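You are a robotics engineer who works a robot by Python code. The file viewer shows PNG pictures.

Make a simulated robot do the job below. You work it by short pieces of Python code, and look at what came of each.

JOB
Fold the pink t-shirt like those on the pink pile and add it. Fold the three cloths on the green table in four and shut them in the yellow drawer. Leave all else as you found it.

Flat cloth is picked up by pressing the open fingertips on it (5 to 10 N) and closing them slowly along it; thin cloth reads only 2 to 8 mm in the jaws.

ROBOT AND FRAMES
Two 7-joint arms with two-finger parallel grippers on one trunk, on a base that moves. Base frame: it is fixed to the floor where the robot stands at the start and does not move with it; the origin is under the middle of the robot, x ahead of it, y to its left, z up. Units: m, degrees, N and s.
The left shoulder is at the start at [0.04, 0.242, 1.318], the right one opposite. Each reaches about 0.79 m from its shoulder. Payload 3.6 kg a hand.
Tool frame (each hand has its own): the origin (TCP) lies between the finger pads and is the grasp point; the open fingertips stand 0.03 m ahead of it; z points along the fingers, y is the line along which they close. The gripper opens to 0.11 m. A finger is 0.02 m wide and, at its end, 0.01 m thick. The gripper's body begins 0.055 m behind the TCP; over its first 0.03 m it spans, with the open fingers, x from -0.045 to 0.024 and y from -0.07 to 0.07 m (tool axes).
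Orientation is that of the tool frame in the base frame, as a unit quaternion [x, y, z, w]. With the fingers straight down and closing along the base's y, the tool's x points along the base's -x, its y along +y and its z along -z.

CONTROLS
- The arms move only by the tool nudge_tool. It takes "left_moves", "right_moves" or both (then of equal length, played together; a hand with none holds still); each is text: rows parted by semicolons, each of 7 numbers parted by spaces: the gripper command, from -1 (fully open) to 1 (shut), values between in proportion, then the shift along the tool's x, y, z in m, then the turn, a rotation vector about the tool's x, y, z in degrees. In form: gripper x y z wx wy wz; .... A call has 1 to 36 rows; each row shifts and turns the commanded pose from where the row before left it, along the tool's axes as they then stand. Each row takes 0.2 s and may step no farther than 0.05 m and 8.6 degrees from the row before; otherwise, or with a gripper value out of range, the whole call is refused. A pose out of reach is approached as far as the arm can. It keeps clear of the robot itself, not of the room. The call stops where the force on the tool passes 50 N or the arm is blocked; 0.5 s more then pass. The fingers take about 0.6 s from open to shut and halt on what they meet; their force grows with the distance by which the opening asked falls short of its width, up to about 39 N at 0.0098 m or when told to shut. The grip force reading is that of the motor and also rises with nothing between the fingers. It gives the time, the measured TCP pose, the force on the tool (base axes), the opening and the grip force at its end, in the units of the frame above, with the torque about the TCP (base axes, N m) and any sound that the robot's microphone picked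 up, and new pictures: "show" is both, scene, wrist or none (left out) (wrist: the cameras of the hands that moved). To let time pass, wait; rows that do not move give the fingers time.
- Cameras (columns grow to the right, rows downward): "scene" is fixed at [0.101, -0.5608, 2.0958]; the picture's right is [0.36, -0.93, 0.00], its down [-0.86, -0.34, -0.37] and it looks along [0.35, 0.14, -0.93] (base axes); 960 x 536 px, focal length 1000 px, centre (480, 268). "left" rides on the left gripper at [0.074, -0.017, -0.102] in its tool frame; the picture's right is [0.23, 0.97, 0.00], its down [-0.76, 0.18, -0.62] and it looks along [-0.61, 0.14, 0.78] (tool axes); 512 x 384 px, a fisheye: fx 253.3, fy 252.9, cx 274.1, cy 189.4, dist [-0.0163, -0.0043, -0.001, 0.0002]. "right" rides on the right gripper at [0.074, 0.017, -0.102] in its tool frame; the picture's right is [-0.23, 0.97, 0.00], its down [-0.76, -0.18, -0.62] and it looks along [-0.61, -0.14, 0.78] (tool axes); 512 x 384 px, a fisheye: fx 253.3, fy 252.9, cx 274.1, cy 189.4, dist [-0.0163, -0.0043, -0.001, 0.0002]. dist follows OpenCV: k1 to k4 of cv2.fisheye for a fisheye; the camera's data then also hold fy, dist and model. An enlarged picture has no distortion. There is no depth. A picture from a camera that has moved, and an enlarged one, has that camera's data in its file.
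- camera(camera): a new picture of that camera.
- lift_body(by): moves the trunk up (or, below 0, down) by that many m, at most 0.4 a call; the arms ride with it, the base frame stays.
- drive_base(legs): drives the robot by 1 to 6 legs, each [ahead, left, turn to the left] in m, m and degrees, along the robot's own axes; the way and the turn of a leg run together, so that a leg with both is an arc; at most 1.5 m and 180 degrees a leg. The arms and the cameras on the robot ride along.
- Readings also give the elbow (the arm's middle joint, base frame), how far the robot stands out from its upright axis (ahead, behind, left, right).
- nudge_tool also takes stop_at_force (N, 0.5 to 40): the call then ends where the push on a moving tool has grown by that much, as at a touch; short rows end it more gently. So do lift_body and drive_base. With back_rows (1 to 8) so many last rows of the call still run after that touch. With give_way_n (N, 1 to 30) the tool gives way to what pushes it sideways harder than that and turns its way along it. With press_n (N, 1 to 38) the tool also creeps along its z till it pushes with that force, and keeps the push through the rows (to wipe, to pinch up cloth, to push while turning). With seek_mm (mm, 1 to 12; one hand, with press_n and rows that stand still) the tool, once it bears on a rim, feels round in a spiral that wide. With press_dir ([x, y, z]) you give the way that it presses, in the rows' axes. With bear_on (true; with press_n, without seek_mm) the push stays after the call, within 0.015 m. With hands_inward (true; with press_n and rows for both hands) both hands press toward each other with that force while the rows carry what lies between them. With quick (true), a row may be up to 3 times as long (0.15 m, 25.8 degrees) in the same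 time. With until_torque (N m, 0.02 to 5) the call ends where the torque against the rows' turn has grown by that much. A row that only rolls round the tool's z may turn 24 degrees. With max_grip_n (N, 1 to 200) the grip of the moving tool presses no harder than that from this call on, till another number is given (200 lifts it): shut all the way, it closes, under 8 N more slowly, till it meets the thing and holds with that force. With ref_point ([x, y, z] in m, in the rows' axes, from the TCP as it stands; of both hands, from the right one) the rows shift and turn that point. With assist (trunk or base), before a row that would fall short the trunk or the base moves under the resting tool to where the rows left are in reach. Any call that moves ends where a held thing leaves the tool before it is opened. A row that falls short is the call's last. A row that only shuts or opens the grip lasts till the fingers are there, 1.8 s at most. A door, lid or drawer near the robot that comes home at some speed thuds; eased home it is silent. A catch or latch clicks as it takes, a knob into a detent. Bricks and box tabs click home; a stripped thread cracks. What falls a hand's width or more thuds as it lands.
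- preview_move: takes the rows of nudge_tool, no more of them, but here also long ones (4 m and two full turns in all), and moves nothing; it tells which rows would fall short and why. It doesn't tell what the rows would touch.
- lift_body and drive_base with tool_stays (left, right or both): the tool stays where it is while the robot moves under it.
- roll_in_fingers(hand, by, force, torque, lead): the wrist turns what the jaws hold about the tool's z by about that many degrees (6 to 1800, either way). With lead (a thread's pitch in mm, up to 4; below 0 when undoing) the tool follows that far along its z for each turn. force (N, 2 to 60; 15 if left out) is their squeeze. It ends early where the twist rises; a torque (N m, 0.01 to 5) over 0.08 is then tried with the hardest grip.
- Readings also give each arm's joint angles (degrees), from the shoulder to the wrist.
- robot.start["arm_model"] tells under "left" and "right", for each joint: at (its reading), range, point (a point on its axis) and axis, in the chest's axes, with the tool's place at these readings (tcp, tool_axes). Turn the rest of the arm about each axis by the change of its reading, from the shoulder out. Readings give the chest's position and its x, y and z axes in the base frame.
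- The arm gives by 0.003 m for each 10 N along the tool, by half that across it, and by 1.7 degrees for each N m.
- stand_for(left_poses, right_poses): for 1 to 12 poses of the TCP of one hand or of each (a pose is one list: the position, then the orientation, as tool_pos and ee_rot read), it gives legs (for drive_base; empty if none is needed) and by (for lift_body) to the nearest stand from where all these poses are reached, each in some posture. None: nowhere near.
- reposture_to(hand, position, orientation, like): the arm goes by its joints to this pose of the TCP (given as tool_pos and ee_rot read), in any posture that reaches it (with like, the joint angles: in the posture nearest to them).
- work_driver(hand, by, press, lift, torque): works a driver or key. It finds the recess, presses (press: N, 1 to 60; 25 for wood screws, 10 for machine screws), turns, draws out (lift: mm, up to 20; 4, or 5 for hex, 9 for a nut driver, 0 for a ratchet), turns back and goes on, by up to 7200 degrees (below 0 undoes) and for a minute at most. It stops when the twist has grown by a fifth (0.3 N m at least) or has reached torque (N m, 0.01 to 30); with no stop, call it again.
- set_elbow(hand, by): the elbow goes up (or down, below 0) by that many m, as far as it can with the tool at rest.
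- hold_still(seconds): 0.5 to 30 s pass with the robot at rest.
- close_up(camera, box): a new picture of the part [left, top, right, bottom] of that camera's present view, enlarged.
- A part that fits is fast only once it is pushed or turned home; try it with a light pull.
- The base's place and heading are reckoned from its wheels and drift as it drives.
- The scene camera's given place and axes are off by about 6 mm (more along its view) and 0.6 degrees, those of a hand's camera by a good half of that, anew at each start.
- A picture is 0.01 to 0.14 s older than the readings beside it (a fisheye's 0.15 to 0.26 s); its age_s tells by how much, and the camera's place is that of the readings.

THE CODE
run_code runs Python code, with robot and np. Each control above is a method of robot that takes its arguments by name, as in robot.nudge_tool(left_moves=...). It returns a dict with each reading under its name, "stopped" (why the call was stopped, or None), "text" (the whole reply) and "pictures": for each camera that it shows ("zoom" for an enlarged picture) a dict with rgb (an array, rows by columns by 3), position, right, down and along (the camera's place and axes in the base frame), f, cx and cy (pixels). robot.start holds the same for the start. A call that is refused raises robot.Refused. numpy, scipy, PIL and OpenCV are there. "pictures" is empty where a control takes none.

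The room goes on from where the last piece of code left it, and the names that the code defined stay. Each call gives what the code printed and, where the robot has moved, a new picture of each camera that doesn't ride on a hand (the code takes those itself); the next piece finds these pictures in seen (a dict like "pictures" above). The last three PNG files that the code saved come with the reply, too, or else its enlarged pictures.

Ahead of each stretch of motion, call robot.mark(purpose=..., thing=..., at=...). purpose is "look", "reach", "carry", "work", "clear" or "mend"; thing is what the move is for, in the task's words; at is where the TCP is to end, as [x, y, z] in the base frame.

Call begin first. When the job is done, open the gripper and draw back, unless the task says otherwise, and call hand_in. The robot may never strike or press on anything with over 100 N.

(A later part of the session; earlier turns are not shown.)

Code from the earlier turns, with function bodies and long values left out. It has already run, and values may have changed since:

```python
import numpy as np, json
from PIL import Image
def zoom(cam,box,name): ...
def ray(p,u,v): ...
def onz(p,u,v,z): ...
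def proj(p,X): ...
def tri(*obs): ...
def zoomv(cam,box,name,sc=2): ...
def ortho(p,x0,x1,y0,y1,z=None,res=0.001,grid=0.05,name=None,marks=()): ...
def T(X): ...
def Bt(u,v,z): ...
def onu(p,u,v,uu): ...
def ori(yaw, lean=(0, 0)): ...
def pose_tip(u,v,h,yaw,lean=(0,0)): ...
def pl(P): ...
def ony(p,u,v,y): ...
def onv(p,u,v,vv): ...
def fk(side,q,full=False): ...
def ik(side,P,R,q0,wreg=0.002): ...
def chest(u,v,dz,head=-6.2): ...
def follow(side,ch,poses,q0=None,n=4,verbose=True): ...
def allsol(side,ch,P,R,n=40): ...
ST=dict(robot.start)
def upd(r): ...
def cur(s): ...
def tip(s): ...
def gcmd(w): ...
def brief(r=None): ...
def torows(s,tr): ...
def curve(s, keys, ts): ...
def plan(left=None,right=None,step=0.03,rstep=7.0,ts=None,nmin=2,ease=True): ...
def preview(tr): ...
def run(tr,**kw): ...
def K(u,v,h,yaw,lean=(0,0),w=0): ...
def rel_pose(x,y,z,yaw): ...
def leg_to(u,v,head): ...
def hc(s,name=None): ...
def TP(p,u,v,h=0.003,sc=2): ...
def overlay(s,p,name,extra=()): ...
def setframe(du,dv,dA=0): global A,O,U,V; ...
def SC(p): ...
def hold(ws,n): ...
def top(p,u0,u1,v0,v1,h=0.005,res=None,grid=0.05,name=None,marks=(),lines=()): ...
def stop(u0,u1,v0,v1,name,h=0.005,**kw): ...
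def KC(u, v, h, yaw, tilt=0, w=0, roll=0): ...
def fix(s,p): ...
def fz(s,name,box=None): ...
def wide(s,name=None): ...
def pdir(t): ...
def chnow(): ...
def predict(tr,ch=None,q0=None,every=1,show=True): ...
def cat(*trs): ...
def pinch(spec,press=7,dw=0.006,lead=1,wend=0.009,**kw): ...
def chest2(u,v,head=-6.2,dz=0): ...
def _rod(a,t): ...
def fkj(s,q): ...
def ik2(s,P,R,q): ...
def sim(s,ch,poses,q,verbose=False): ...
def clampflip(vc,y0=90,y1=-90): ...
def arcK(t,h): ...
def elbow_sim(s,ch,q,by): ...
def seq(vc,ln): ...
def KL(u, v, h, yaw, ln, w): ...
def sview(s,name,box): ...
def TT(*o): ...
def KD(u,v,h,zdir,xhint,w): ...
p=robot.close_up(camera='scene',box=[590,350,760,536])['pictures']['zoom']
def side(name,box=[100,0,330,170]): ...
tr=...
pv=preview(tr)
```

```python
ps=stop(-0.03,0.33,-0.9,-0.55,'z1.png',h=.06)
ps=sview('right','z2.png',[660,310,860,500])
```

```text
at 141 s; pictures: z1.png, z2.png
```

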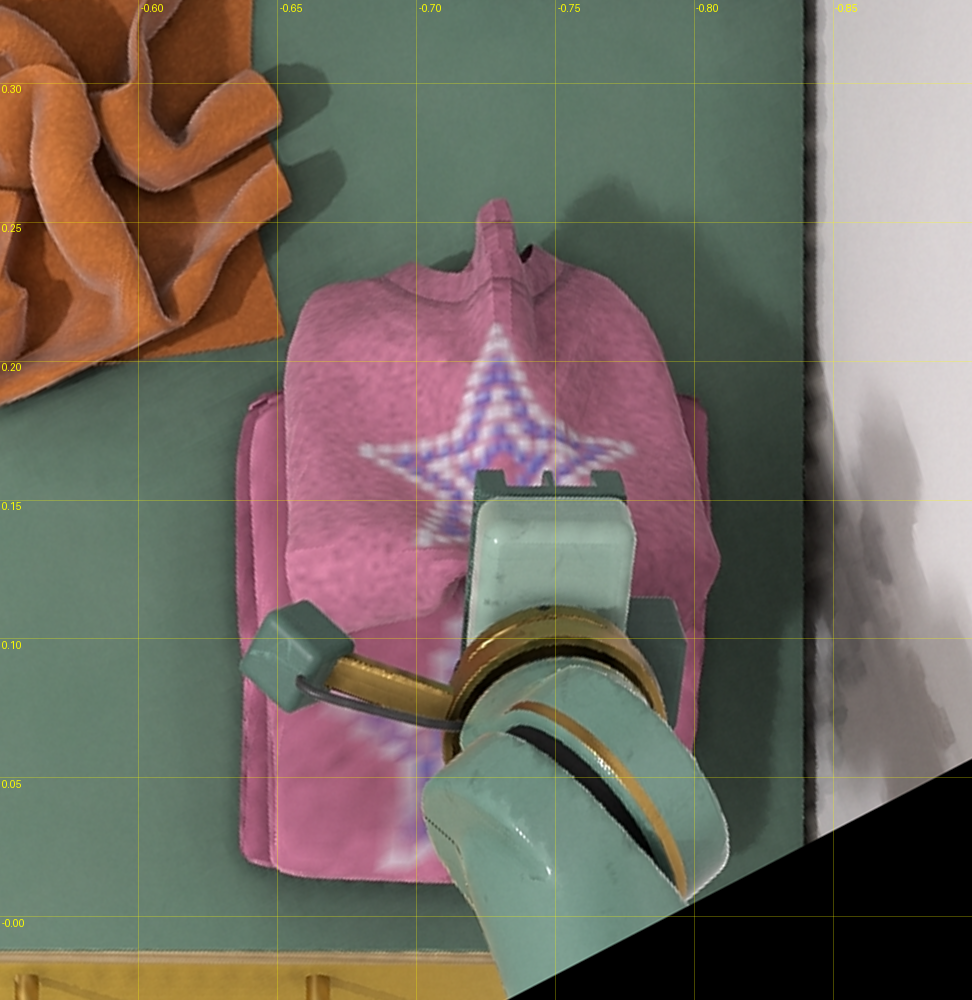

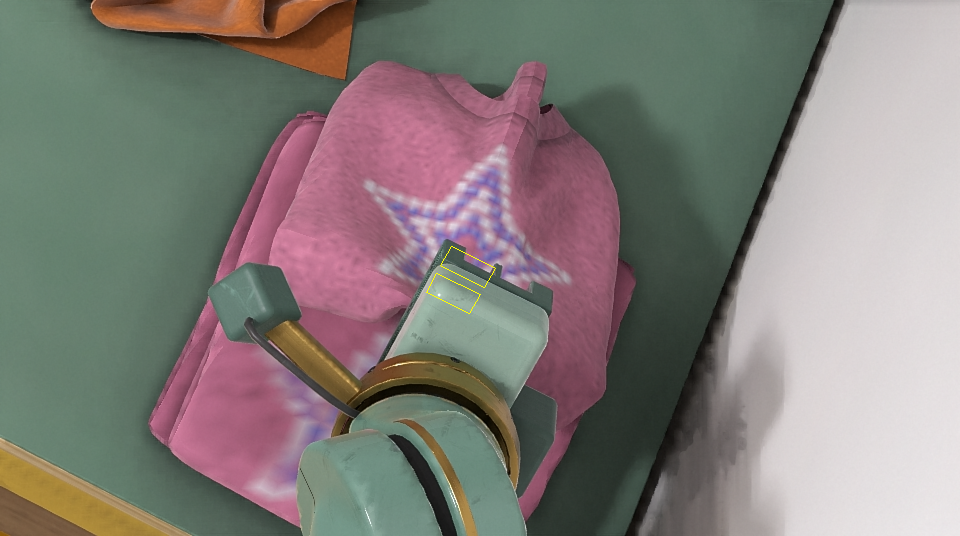

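```python
tr=plan(right=[K(.09,-.727,.088,-90,(-47,0)),K(.058,-.727,.062,-90,(-52,0))],step=0.014,rstep=3)
predict(tr);pv=preview(tr)
if 'every row is in reach' in pv['text']:
    r=run(tr);brief(r)
    cl=side('z1.png',[150,30,290,190]);cr=fz('right','z2.png',[130,10,420,250])
    ps=stop(-0.03,0.33,-0.9,-0.55,'z3.png',h=.05)
```

```text
right end q [ 113.   94. -141.  104.   15.  -14.  170.] maxerr [0. 0.] elbow v min -0.757 z 1.17..1.18 u max -0.30 end elbow [-0.35  -0.757  1.165] wrist end [-0.115 -0.727  0.999] z max 1.08
every row is in reach
left tip [ 0.   -0.25  0.14] w 0.051 gf 0.0 F [-0.6, -0.5, -0.5] q [38.2, 29.2, -47.6, 111.4, 97.7, -55.0, 62.1] elb [-0.201  0.173  0.95 ]
right tip [ 0.059 -0.727  0.062] w 0.0039 gf 38.9 F [0.2, -0.3, 0.8] q [96.1, 93.3, -123.9, 104.2, 12.5, -13.7, 173.0] elb [-0.347 -0.757  1.169]
t 143.4 base [0.0023, -0.187, -5.7] chest [0.0556, -0.1931, 1.188]
at 145 s; pictures: scene, z1.png, z2.png, z3.png
```

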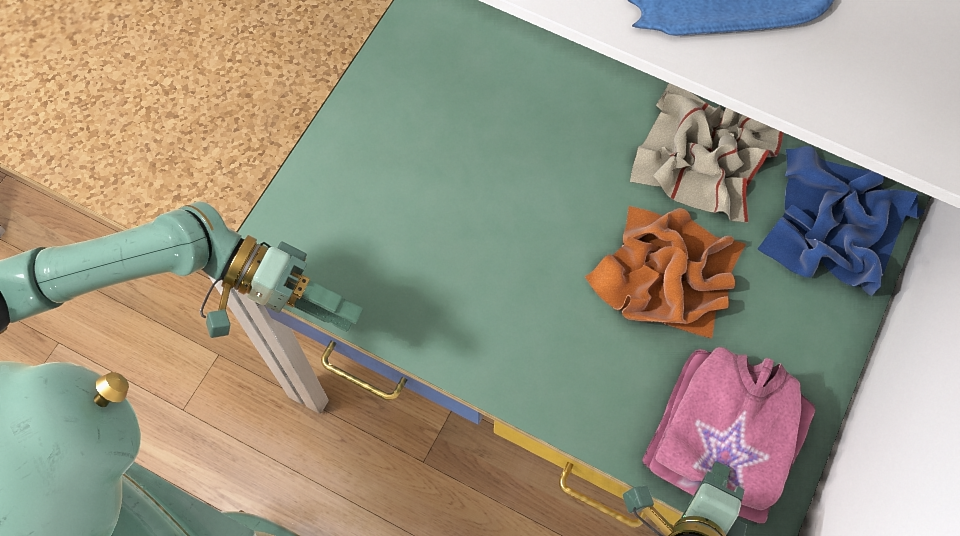

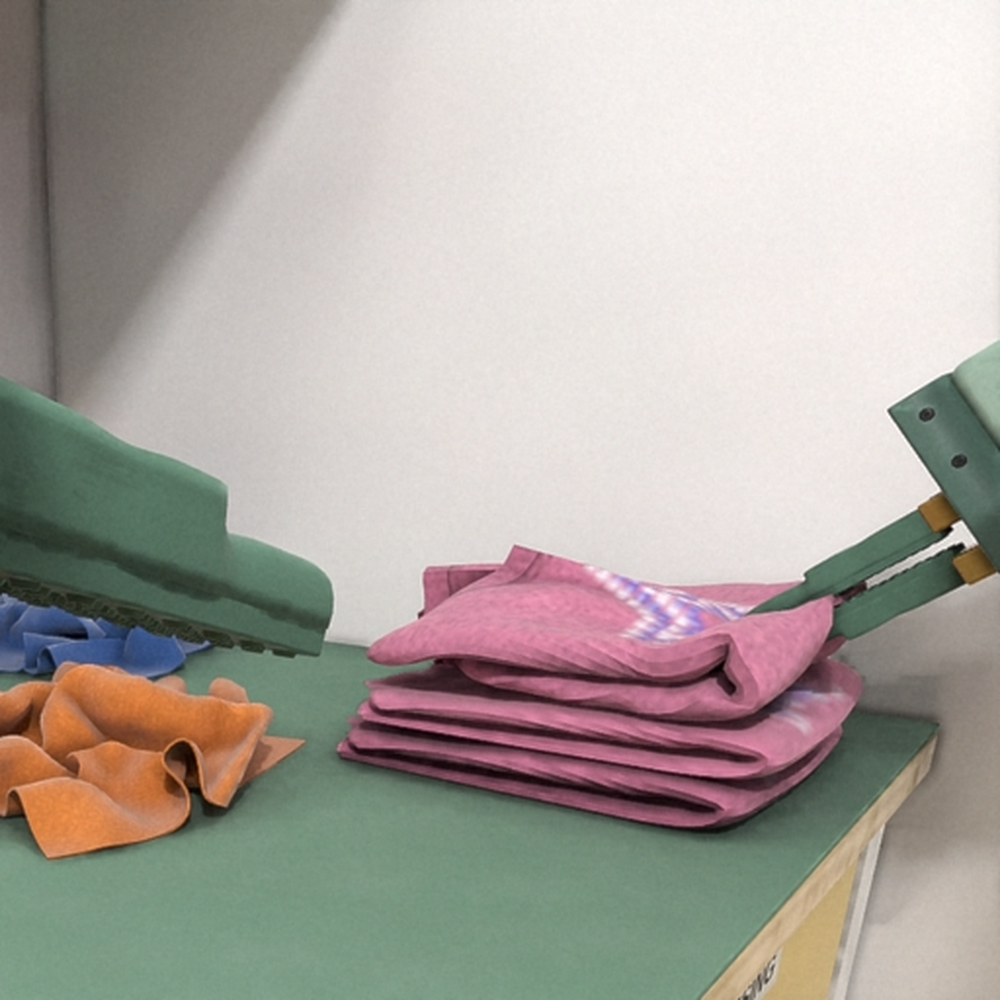

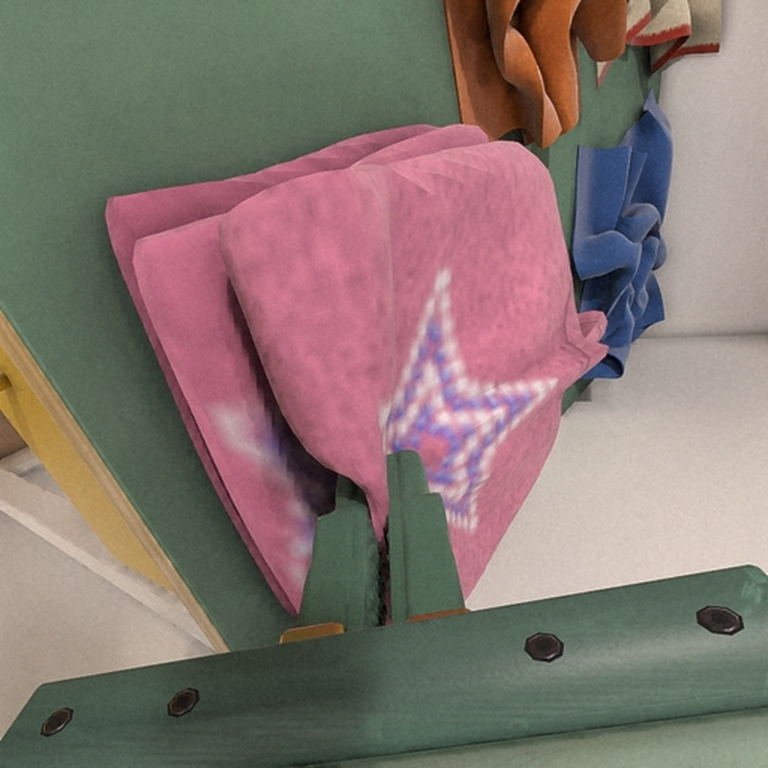

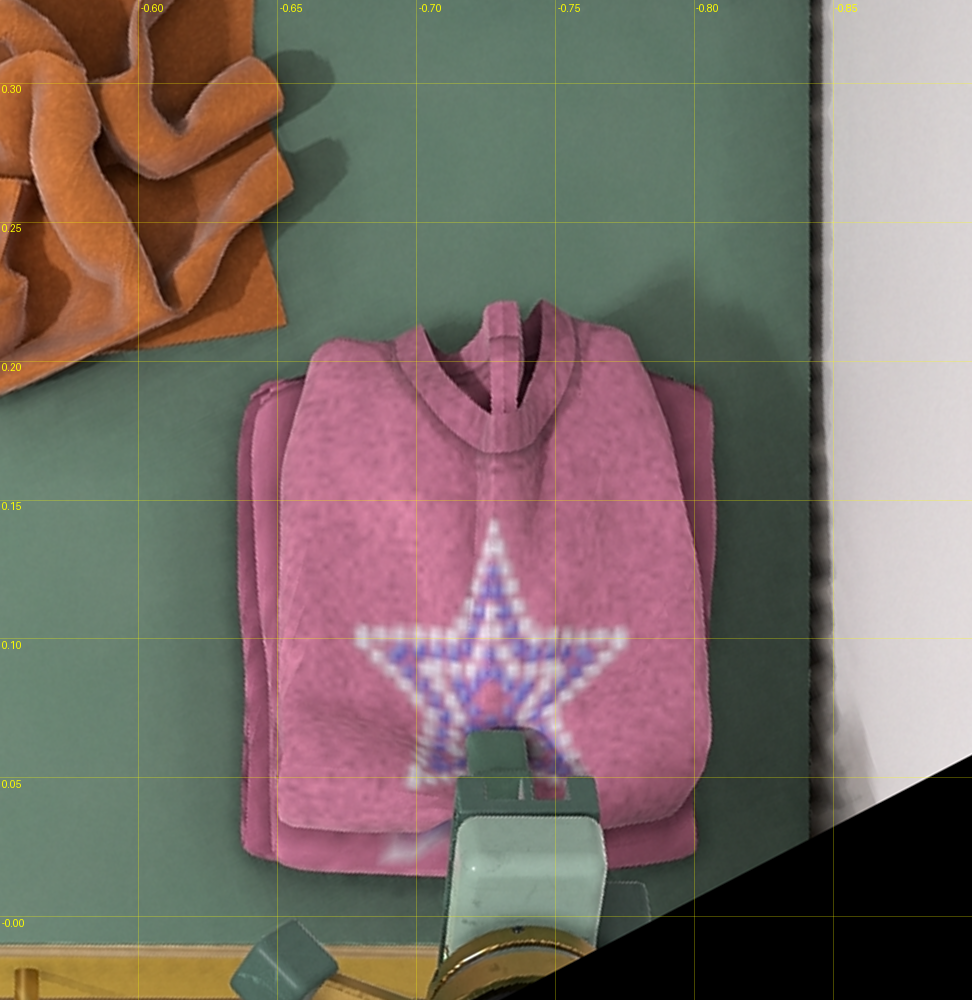

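```python
tr=plan(right=[KL(.046,-.727,.049,-90,50,0)],step=0.006,nmin=3)
r=run(tr)
robot.mark(purpose='clear',thing='pink t-shirt',at=Bt(-.02,-.727,.90).tolist())
keys=[KL(.046,-.727,.048,-90,49,.018),KL(.046,-.727,.047,-90,48,.032),KL(.043,-.727,.046,-90,47,.042),KL(.034,-.727,.045,-90,46,.046),KL(.022,-.727,.045,-90,45,.046),KL(.008,-.727,.047,-90,44,.046),KL(-.005,-.727,.056,-90,42,.046),KL(-.008,-.727,.075,-90,39,.04),KL(-.005,-.727,.095,-90,35,.035)]
tr={'right':keys};predict(tr);pv=preview(tr)
if 'every row is in reach' in pv['text']:
    r=run(tr);brief(r)
    cl=side('z1.png',[150,30,290,190]);cr=fz('right','z2.png',[130,10,420,250])
    ps=stop(-0.03,0.33,-0.9,-0.55,'z3.png',h=.05)
```

```text
right end q [  90.  101. -102.  112.   83.  -43.  121.] maxerr [0. 0.] elbow v min -0.758 z 1.17..1.19 u max -0.34 end elbow [-0.387 -0.756  1.185] wrist end [-0.117 -0.727  1.086] z max 1.09
every row is in reach
left tip [-0.   -0.25  0.14] w 0.051 gf 0.0 F [-0.5, -0.5, -0.5] q [38.2, 29.2, -47.6, 111.4, 97.7, -55.0, 62.0] elb [-0.201  0.173  0.949]
right tip [ 0.01  -0.727  0.106] w 0.0347 gf 0.1 F [-0.1, -0.1, 0.7] q [90.7, 101.4, -102.1, 112.6, 83.3, -43.9, 120.9] elb [-0.388 -0.757  1.184]
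t 148.6 base [0.0023, -0.187, -5.7] chest [0.0551, -0.193, 1.1881]
at 149 s; pictures: scene, z1.png, z2.png, z3.png
```

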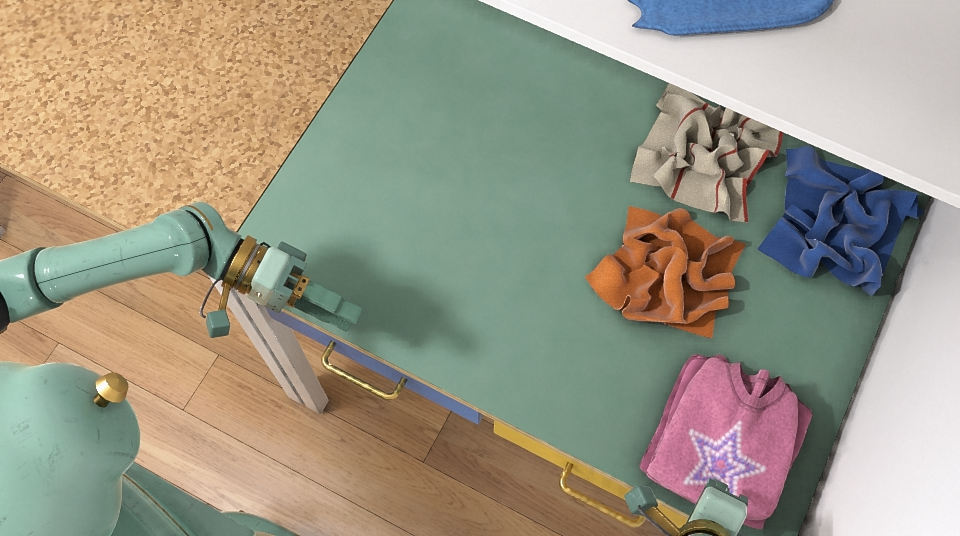

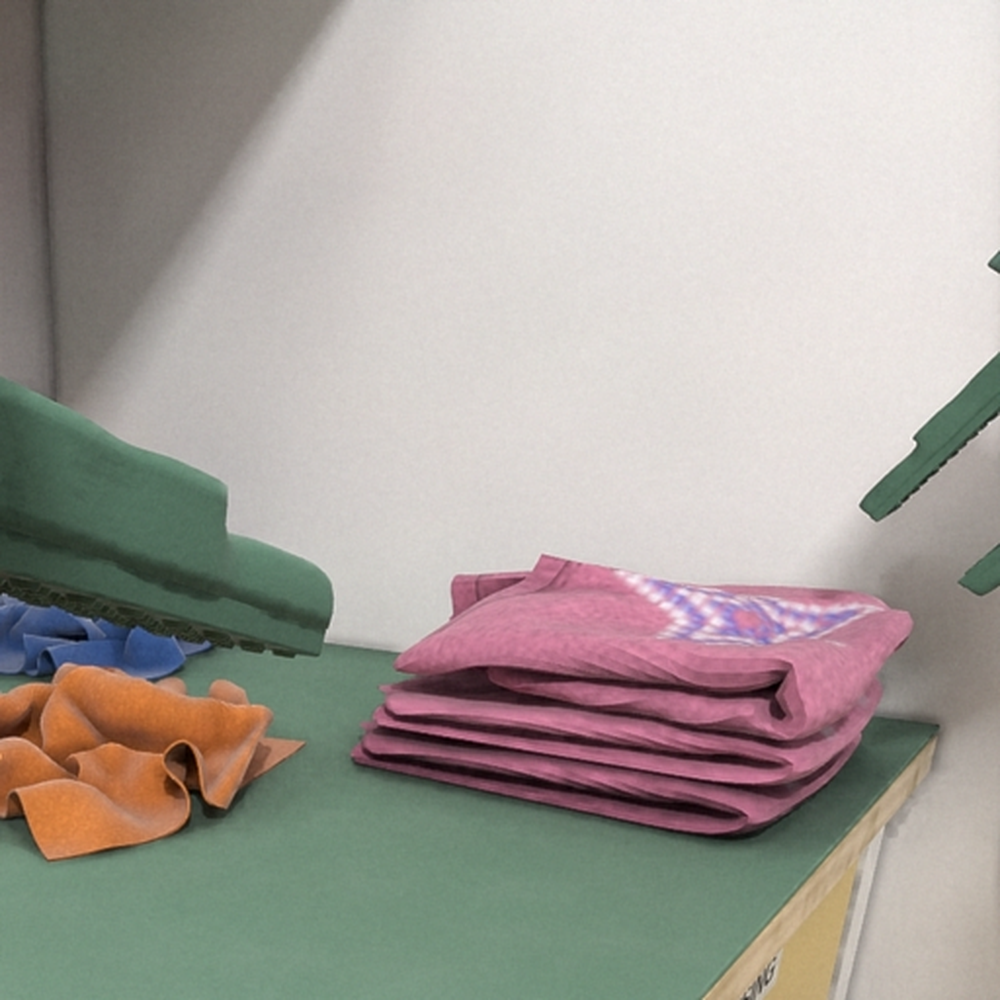

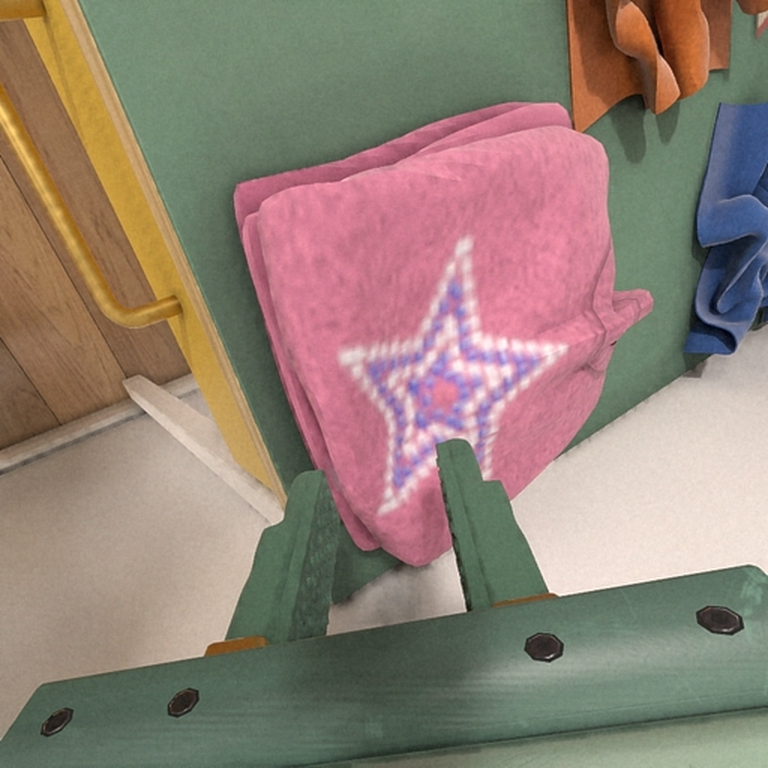

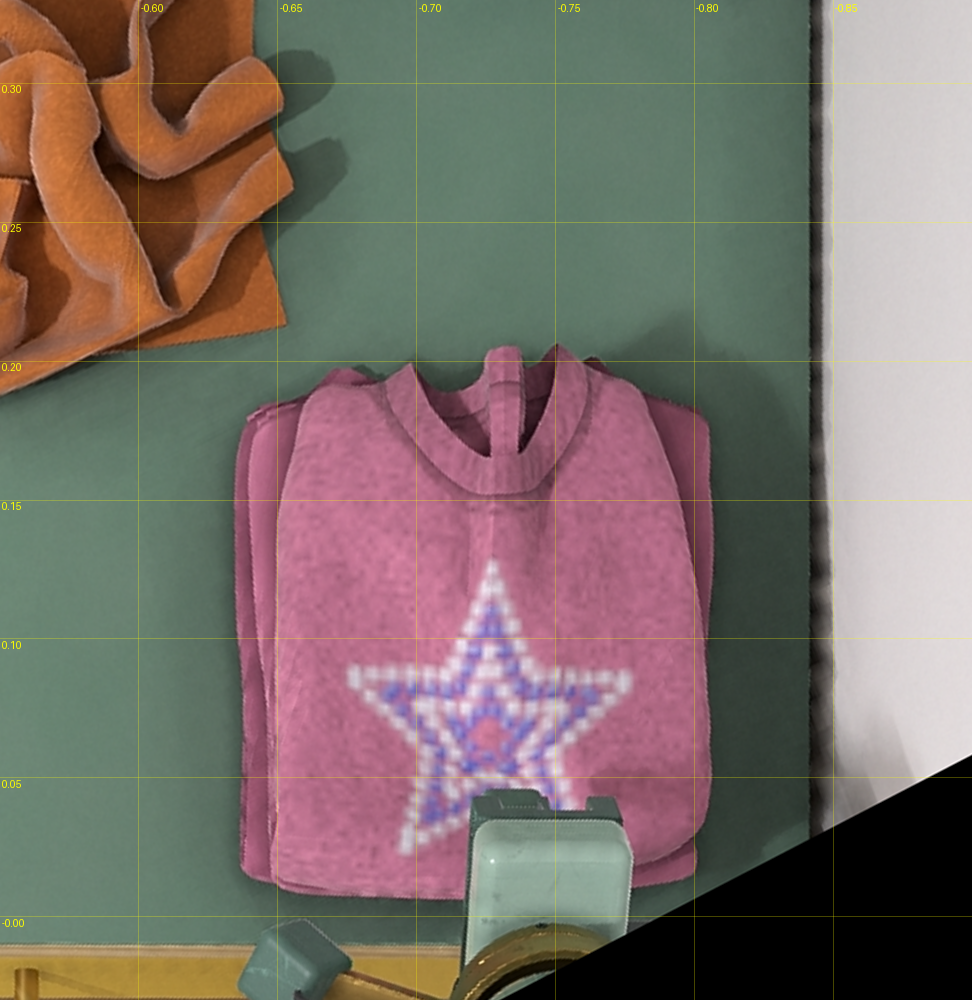

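```python
robot.mark(purpose='work',thing='pink t-shirt',at=Bt(.16,-.727,.885).tolist())
tr=plan(right=[K(.09,-.727,.13,-40,(-27,0),w=.05),KC(.163,-.727,.10,0,20,w=.056),KC(.166,-.727,.066,0,20,w=.056)],step=0.025,ts=[0,.45,.85,1])
predict(tr);pv=preview(tr)
if 'every row is in reach' in pv['text']:
    r=run(tr);brief(r)
    cl=side('z1.png',[150,30,290,190]);cr=fz('right','z2.png',[130,10,420,250])
```

```text
right end q [ 87.  61. -94.  61. 109. -65.  18.] maxerr [0. 0.] elbow v min -0.758 z 1.15..1.18 u max -0.18 end elbow [-0.179 -0.701  1.149] wrist end [ 0.1   -0.727  1.077] z max 1.13
every row is in reach
left tip [ 0.   -0.25  0.14] w 0.051 gf 0.1 F [-0.7, -0.5, -0.4] q [38.2, 29.2, -47.6, 111.5, 97.7, -55.0, 62.1] elb [-0.201  0.173  0.949]
right tip [ 0.176 -0.727  0.069] w 0.0557 gf 0.0 F [0.1, -0.3, 0.9] q [86.6, 60.6, -92.7, 60.9, 109.1, -65.7, 18.3] elb [-0.18  -0.701  1.147]
t 152.2 base [0.0023, -0.187, -5.7] chest [0.0554, -0.193, 1.188]
at 152 s; pictures: scene, z1.png, z2.png
```

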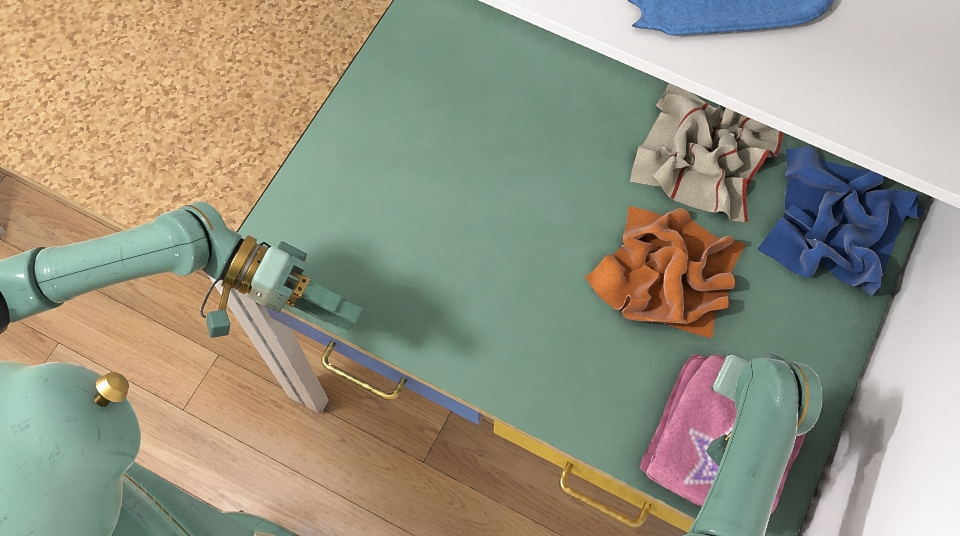

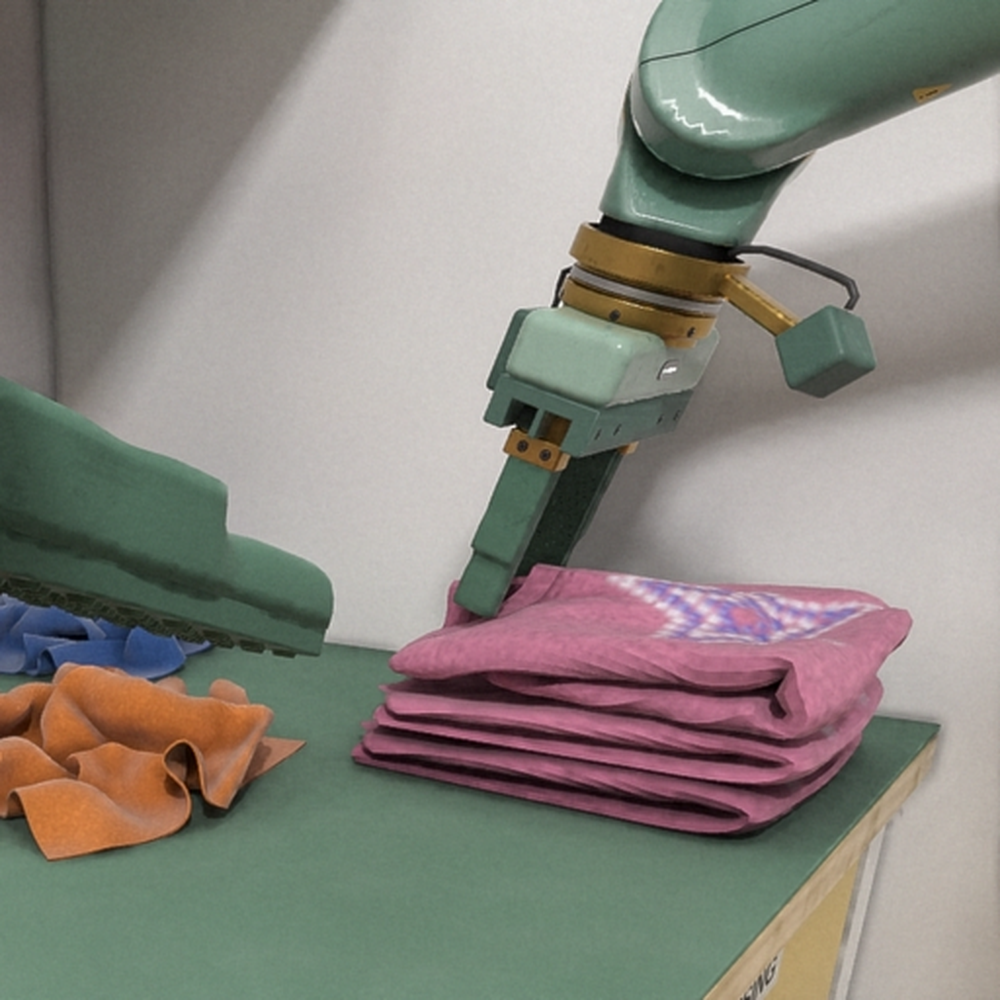

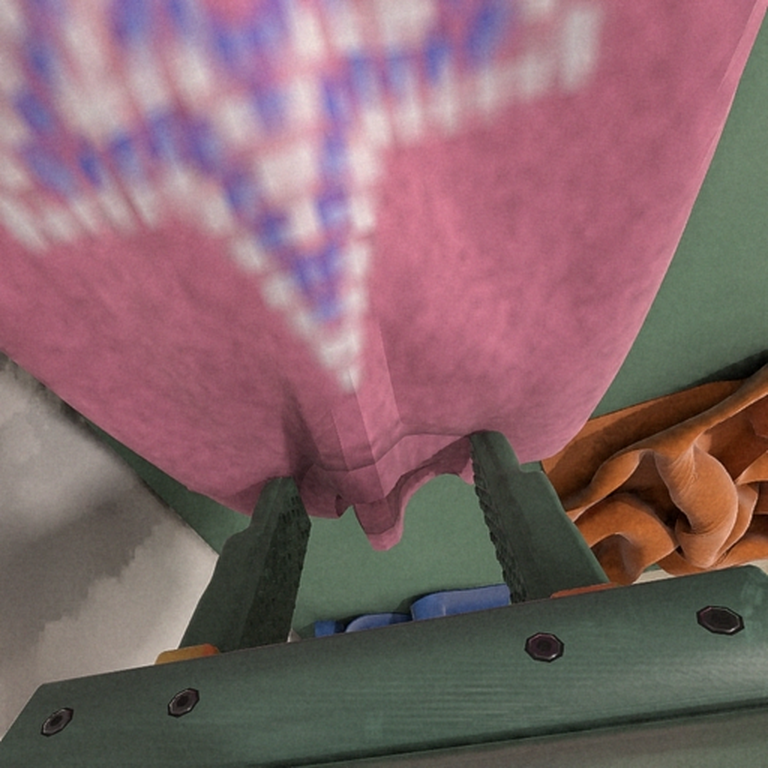

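```python
r=run(plan(right=[KC(.166,-.727,.048,0,20,w=.056)],step=0.006,ease=False),stop_at_force=2);brief(r)
P,R=cur('right')
r=run({'right':[(P,R,w) for w in (.063,.07,.077,.084,.091,.098)]});brief(r)
cl=side('z1.png',[150,30,290,190]);cr=fz('right','z2.png',[130,10,420,250])
```

```text
STOPPED stopped in row 3 (right hand): the force on the tool changed by as much as was asked; the commanded pose now lies on the row's line, as far along as the tool got
STOPPED stopped in row 3 (right hand): the force on the tool changed by as much as was asked; the commanded pose now lies on the row's line, as far along as the tool got
left tip [-0.   -0.25  0.14] w 0.051 gf 0.0 F [-0.7, -0.5, -0.4] q [38.2, 29.2, -47.6, 111.4, 97.7, -55.0, 62.0] elb [-0.201  0.173  0.949]
right tip [ 0.175 -0.727  0.057] w 0.0557 gf 0.0 F [-0.1, -0.3, 2.3] q [85.0, 60.1, -92.5, 60.2, 108.0, -63.7, 18.0] elb [-0.178 -0.7    1.142]
t 153.8 base [0.0023, -0.187, -5.7] chest [0.0552, -0.1927, 1.188]
left tip [ 0.   -0.25  0.14] w 0.051 gf 0.2 F [-0.6, -0.5, -0.5] q [38.2, 29.2, -47.6, 111.4, 97.7, -55.0, 62.0] elb [-0.201  0.173  0.949]
right tip [ 0.176 -0.728  0.056] w 0.0977 gf 0.1 F [0.3, 0.0, 1.1] q [84.9, 59.9, -92.4, 59.8, 108.2, -63.8, 17.8] elb [-0.178 -0.699  1.142]
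t 155.7 base [0.0023, -0.187, -5.7] chest [0.0555, -0.193, 1.188]
at 156 s; pictures: scene, z1.png, z2.png
```

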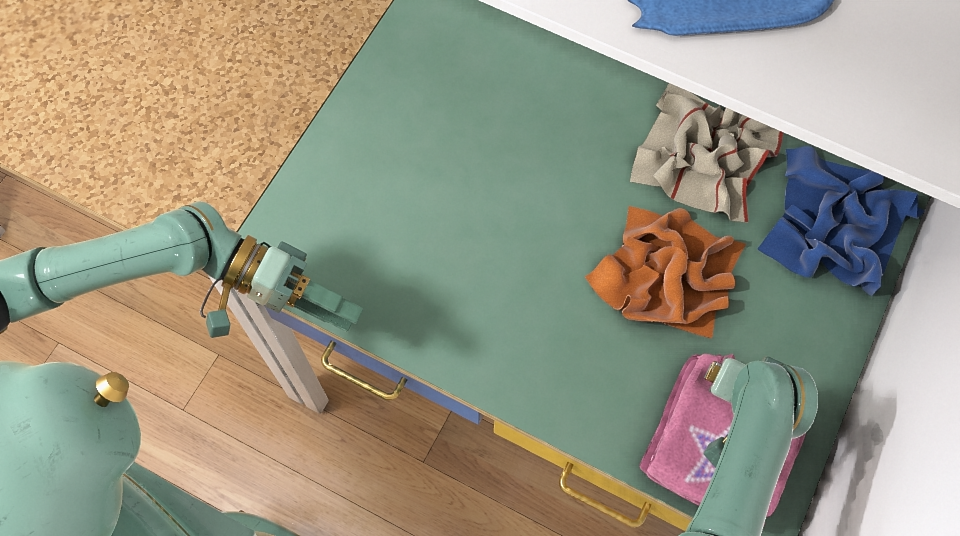

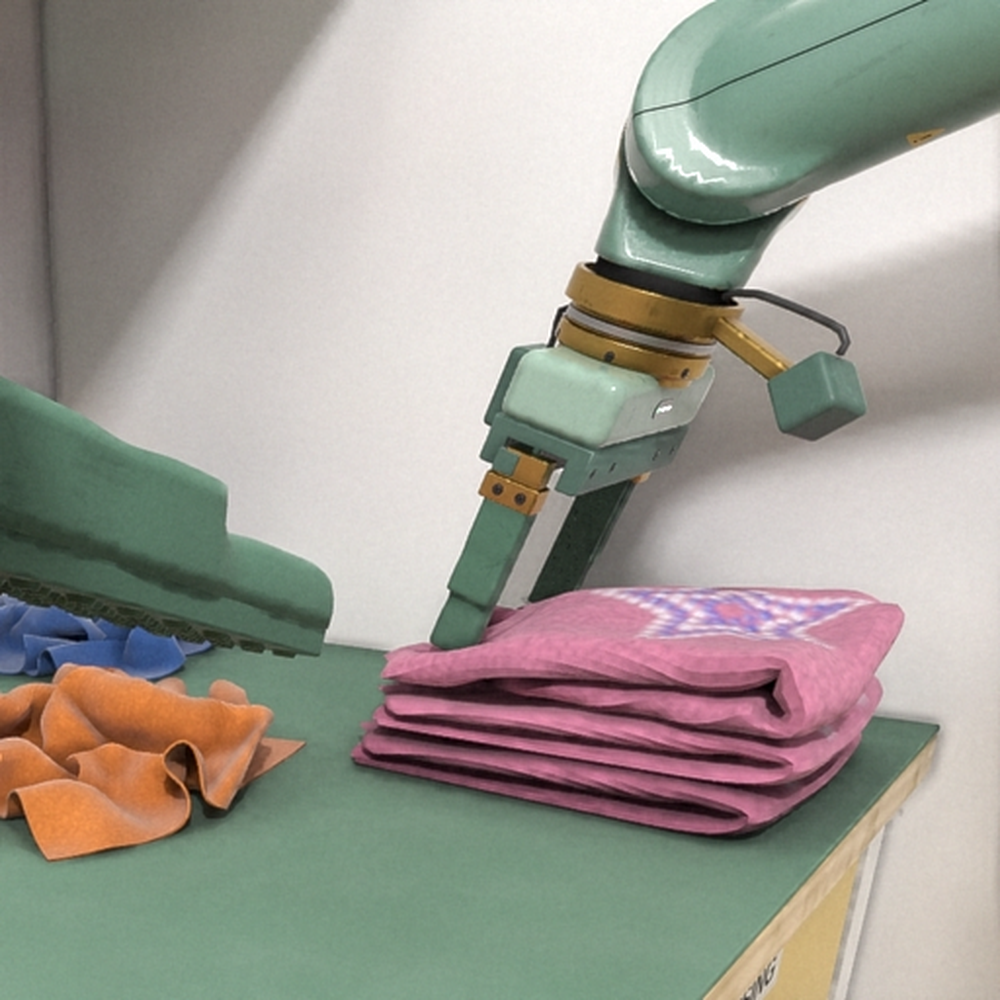

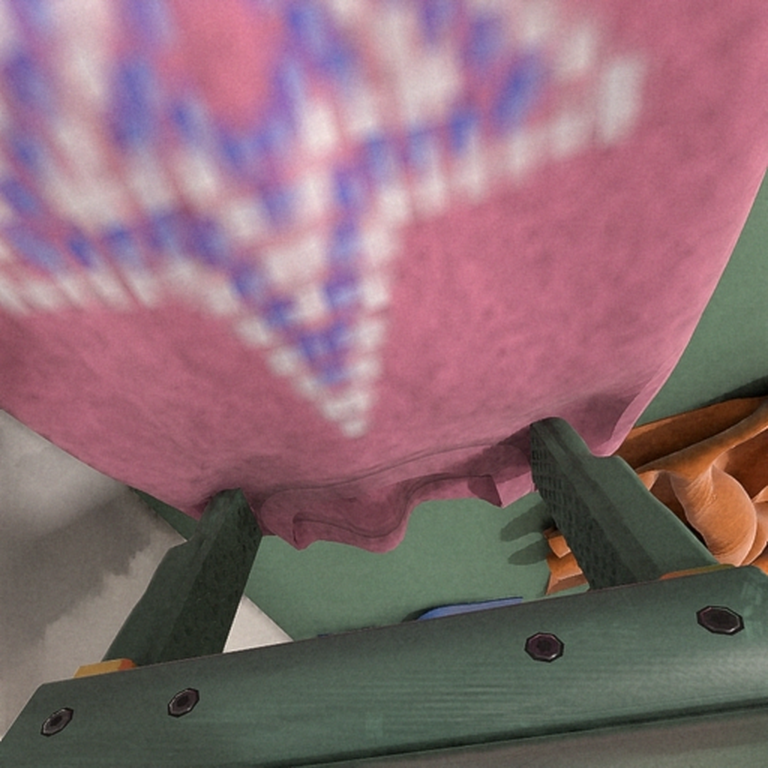

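```python
robot.mark(purpose='clear',thing='pink t-shirt',at=Bt(.03,-.65,.96).tolist())
tr=plan(right=[KC(.162,-.726,.105,0,22,w=.098),K(.0,-.64,.135,30,(-28,0),w=.06)],step=0.03,ts=[0,.25,1])
predict(tr);r=run(tr);brief(r)
cl=side('z1.png',[150,30,290,190])
ps=stop(-0.03,0.33,-0.9,-0.55,'z3.png',h=.05)
for yw in(90,-90):
  for ln in(45,55):
    print(yw,ln)
    q,a=sim('right',chnow(),[pose_tip(-.09,-.617,.02,yw*.7,(-ln*.8,0)),pose_tip(-.07,-.617,-.075,yw,(-ln,0)),pose_tip(-.03,-.617,-.108,yw,(-ln,0)),pose_tip(-.18,-.617,-.108,yw,(-ln,0)),pose_tip(-.35,-.617,-.108,yw,(-ln,0))],ST['right_joint angles'],True);print(a)
```

```text
right end q [ 90.  97. -93. 126.  85. -66.  25.] maxerr [0. 0.] elbow v min -0.758 z 1.15..1.19 u max -0.18 end elbow [-0.362 -0.758  1.185] wrist end [-0.103 -0.64   1.13 ] z max 1.13
left tip [ 0.   -0.25  0.14] w 0.051 gf 0.1 F [-0.6, -0.7, -0.4] q [38.2, 29.2, -47.6, 111.4, 97.7, -55.0, 62.0] elb [-0.201  0.173  0.949]
right tip [-0.001 -0.64   0.134] w 0.0616 gf 0.1 F [-0.2, -0.4, 0.4] q [85.7, 97.2, -90.0, 126.7, 84.3, -64.8, 24.7] elb [-0.363 -0.758  1.187]
t 158.2 base [0.0023, -0.187, -5.7] chest [0.0552, -0.1931, 1.188]
90 45
right [  77.  101. -119.  134.   17.  -41.   27.] err 0.000 elbow [-0.392 -0.756  1.186] wrist [-0.219 -0.617  0.999]
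right [  71.   79. -134.  115.  -26.  -51.   52.] err 0.000 elbow [-0.293 -0.747  1.131] wrist [-0.226 -0.617  0.882]
right [  70.   70. -133.  104.  -24.  -49.   57.] err 0.000 elbow [-0.252 -0.73   1.107] wrist [-0.186 -0.617  0.849]
right [  53.   77. -137.  113.  -38.  -69.   71.] err 0.000 elbow [-0.306 -0.744  1.107] wrist [-0.336 -0.617  0.849]
right [  24.   70. -139.  106.  -38. -103.   94.] err 0.000 elbow [-0.341 -0.731  1.058] wrist [-0.506 -0.617  0.849]
{'step': 14, 'margin': 7, 'err': np.float64(0.0), 'elbv': np.float64(-0.758), 'path': 175}
90 55
right [  82.  102. -130.  134.   -7.  -40.   44.] err 0.000 elbow [-0.4   -0.755  1.18 ] wrist [-0.243 -0.617  0.979]
right [  72.   73. -145.  111.  -34.  -69.   73.] err 0.000 elbow [-0.266 -0.737  1.115] wrist [-0.25  -0.617  0.852]
right [  70.   64. -142.  100.  -31.  -67.   78.] err 0.000 elbow [-0.23  -0.716  1.091] wrist [-0.21  -0.617  0.819]
right [  51.   69. -143.  107.  -36.  -90.   87.] err 0.000 elbow [-0.285 -0.729  1.075] wrist [-0.36  -0.617  0.819]
right [  17.   63. -136.   97.  -31. -121.  106.] err 0.000 elbow [-0.351 -0.714  1.025] wrist [-0.53  -0.617  0.819]
{'step': 18, 'margin': 2, 'err': np.float64(0.0), 'elbv': np.float64(-0.757), 'path': 197}
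-90 45
right [  92.  104. -132.  134.   22.  -42.  146.] err 0.000 elbow [-0.408 -0.753  1.171] wrist [-0.219 -0.617  0.999]
right [  98.   94. -144.  117.   21.  -20.  164.] err 0.069 elbow [-0.358 -0.757  1.162] wrist [-0.192 -0.664  0.944]
right [  84.   78. -132.  103.   30.  -16.  164.] err 0.078 elbow [-0.276 -0.745  1.146] wrist [-0.127 -0.664  0.911]
right [  77.  100. -135.  119.   13.  -14.  164.] err 0.097 elbow [-0.39  -0.756  1.177] wrist [-0.265 -0.672  0.93 ]
right [  68.  114. -135.  125.    4.  -10.  162.] err 0.142 elbow [-0.458 -0.738  1.224] wrist [-0.359 -0.682  0.958]
{'step': 18, 'margin': 3, 'err': np.float64(0.142), 'elbv': np.float64(-0.758), 'path': 227}
-90 55
right [  99.  106. -143.  134.   -1.  -38.  159.] err 0.000 elbow [-0.425 -0.749  1.162] wrist [-0.243 -0.617  0.979]
right [ 100.  101. -143.  118.   17.  -15.  159.] err 0.096 elbow [-0.393 -0.755  1.161] wrist [-0.21  -0.676  0.951]
right [  96.   86. -143.  106.   21.   -7.  159.] err 0.115 elbow [-0.315 -0.754  1.161] wrist [-0.156 -0.689  0.928]
right [  95.  118. -144.  123.   22.  -10.  140.] err 0.122 elbow [-0.484 -0.73   1.169] wrist [-0.299 -0.683  0.951]
right [  69.  119. -144.  123.   81.   12.   65.] err 0.141 elbow [-0.485 -0.726  1.233] wrist [-0.415 -0.684  0.955]
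{'step': 51, 'margin': 3, 'err': np.float64(0.145), 'elbv': np.float64(-0.758), 'path': 353}
at 158 s; pictures: scene, z1.png, z3.png
```

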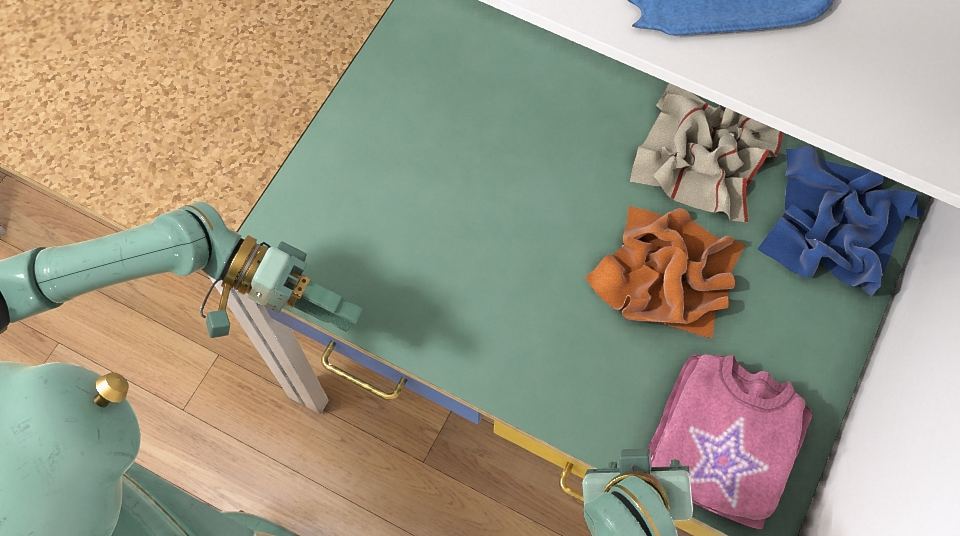

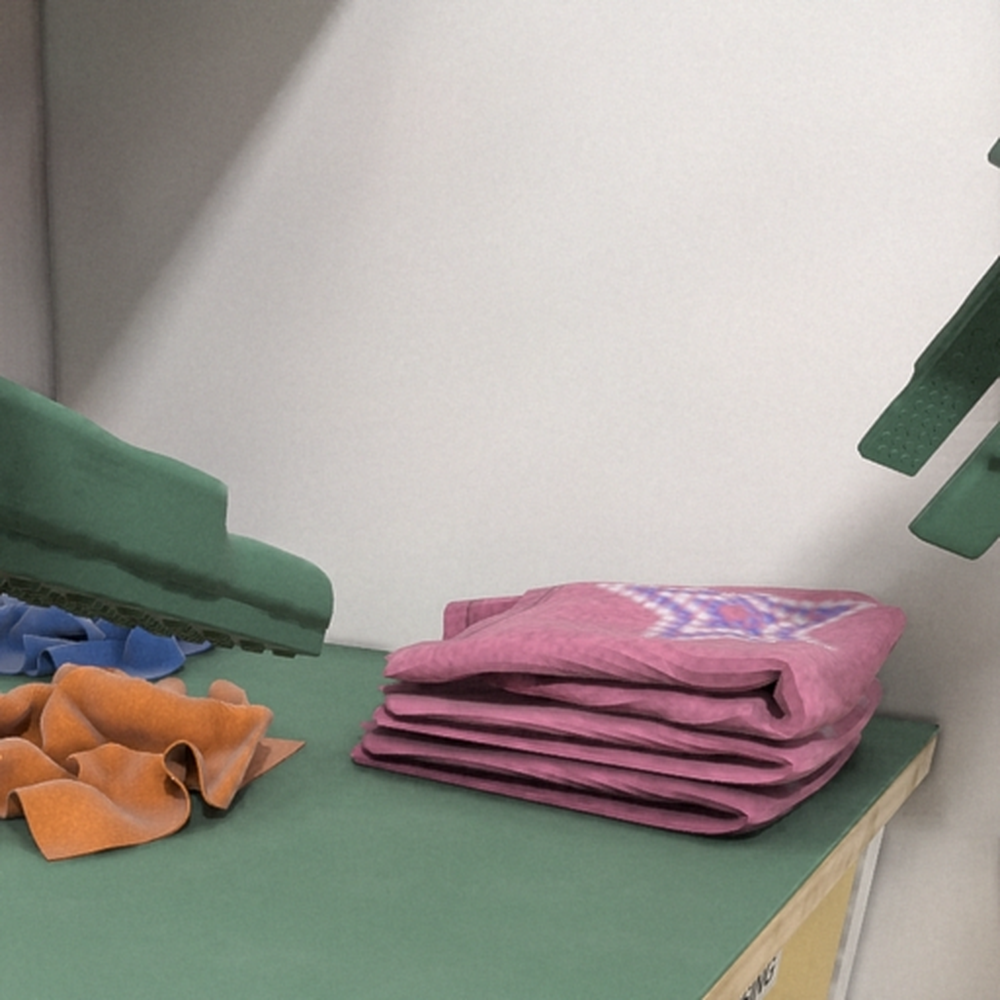

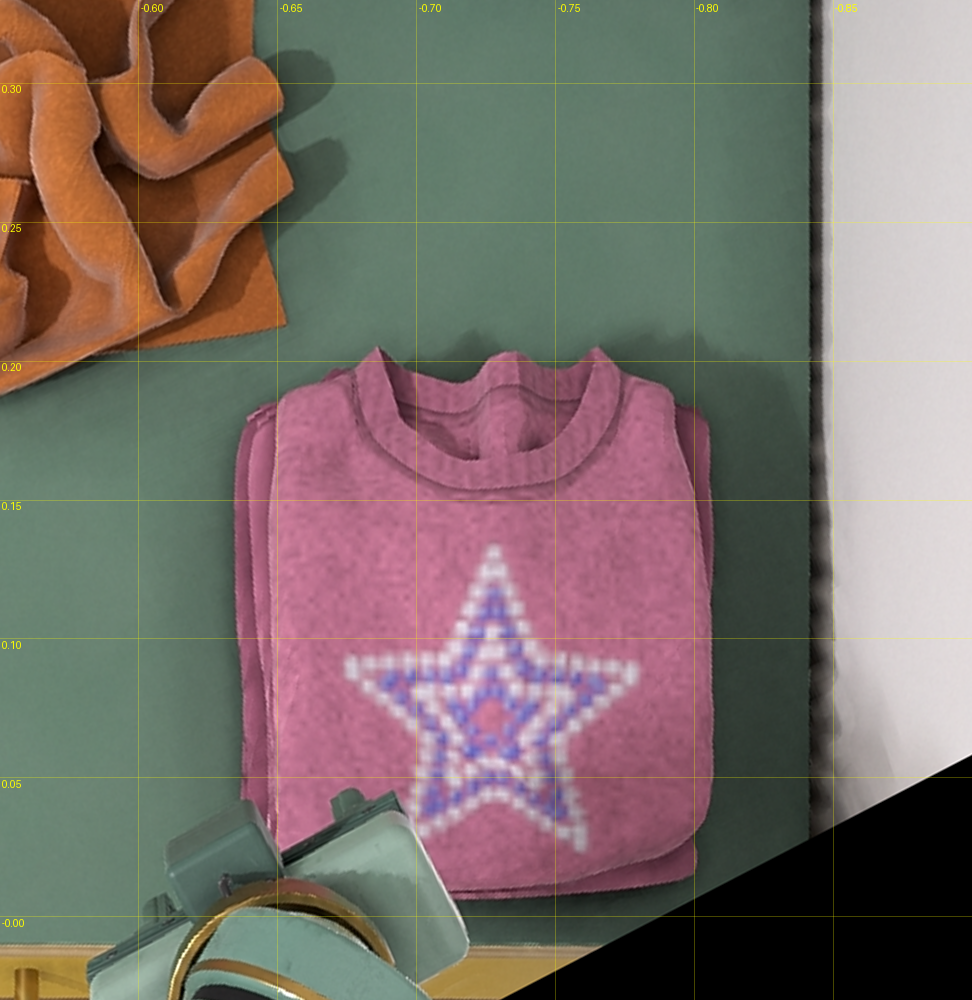

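```python
robot.mark(purpose='reach',thing='yellow drawer',at=Bt(-.053,-.617,.715).tolist())
tr=plan(right=[K(-.07,-.62,.04,70,(-40,0),w=.045),K(-.078,-.617,-.062,90,(-47,0),w=.036)],step=0.03)
predict(tr);pv=preview(tr)
if 'every row is in reach' in pv['text']:
    r=run(tr);brief(r)
    cr=fz('right','z2.png',[130,0,420,250])
    cl=fz('left','z1.png',[250,0,400,130])
    ps=sview('right','z3.png',[500,420,700,536])
```

```text
right end q [  69.   82. -133.  117.  -28.  -53.   53.] maxerr [0. 0.] elbow v min -0.758 z 1.14..1.19 u max -0.31 end elbow [-0.307 -0.75   1.137] wrist end [-0.239 -0.617  0.889] z max 1.12
every row is in reach
left tip [ 0.   -0.25  0.14] w 0.051 gf 0.1 F [-0.4, -0.4, -0.4] q [38.1, 29.2, -47.6, 111.3, 97.7, -55.0, 61.9] elb [-0.202  0.173  0.95 ]
right tip [-0.078 -0.617 -0.062] w 0.037 gf 0.0 F [-0.1, -0.5, 0.6] q [60.2, 82.9, -123.0, 117.3, -29.1, -51.3, 51.8] elb [-0.314 -0.751  1.135]
t 160.8 base [0.0023, -0.187, -5.8] chest [0.0553, -0.193, 1.1884]
at 161 s; pictures: scene, z2.png, z1.png, z3.png
```

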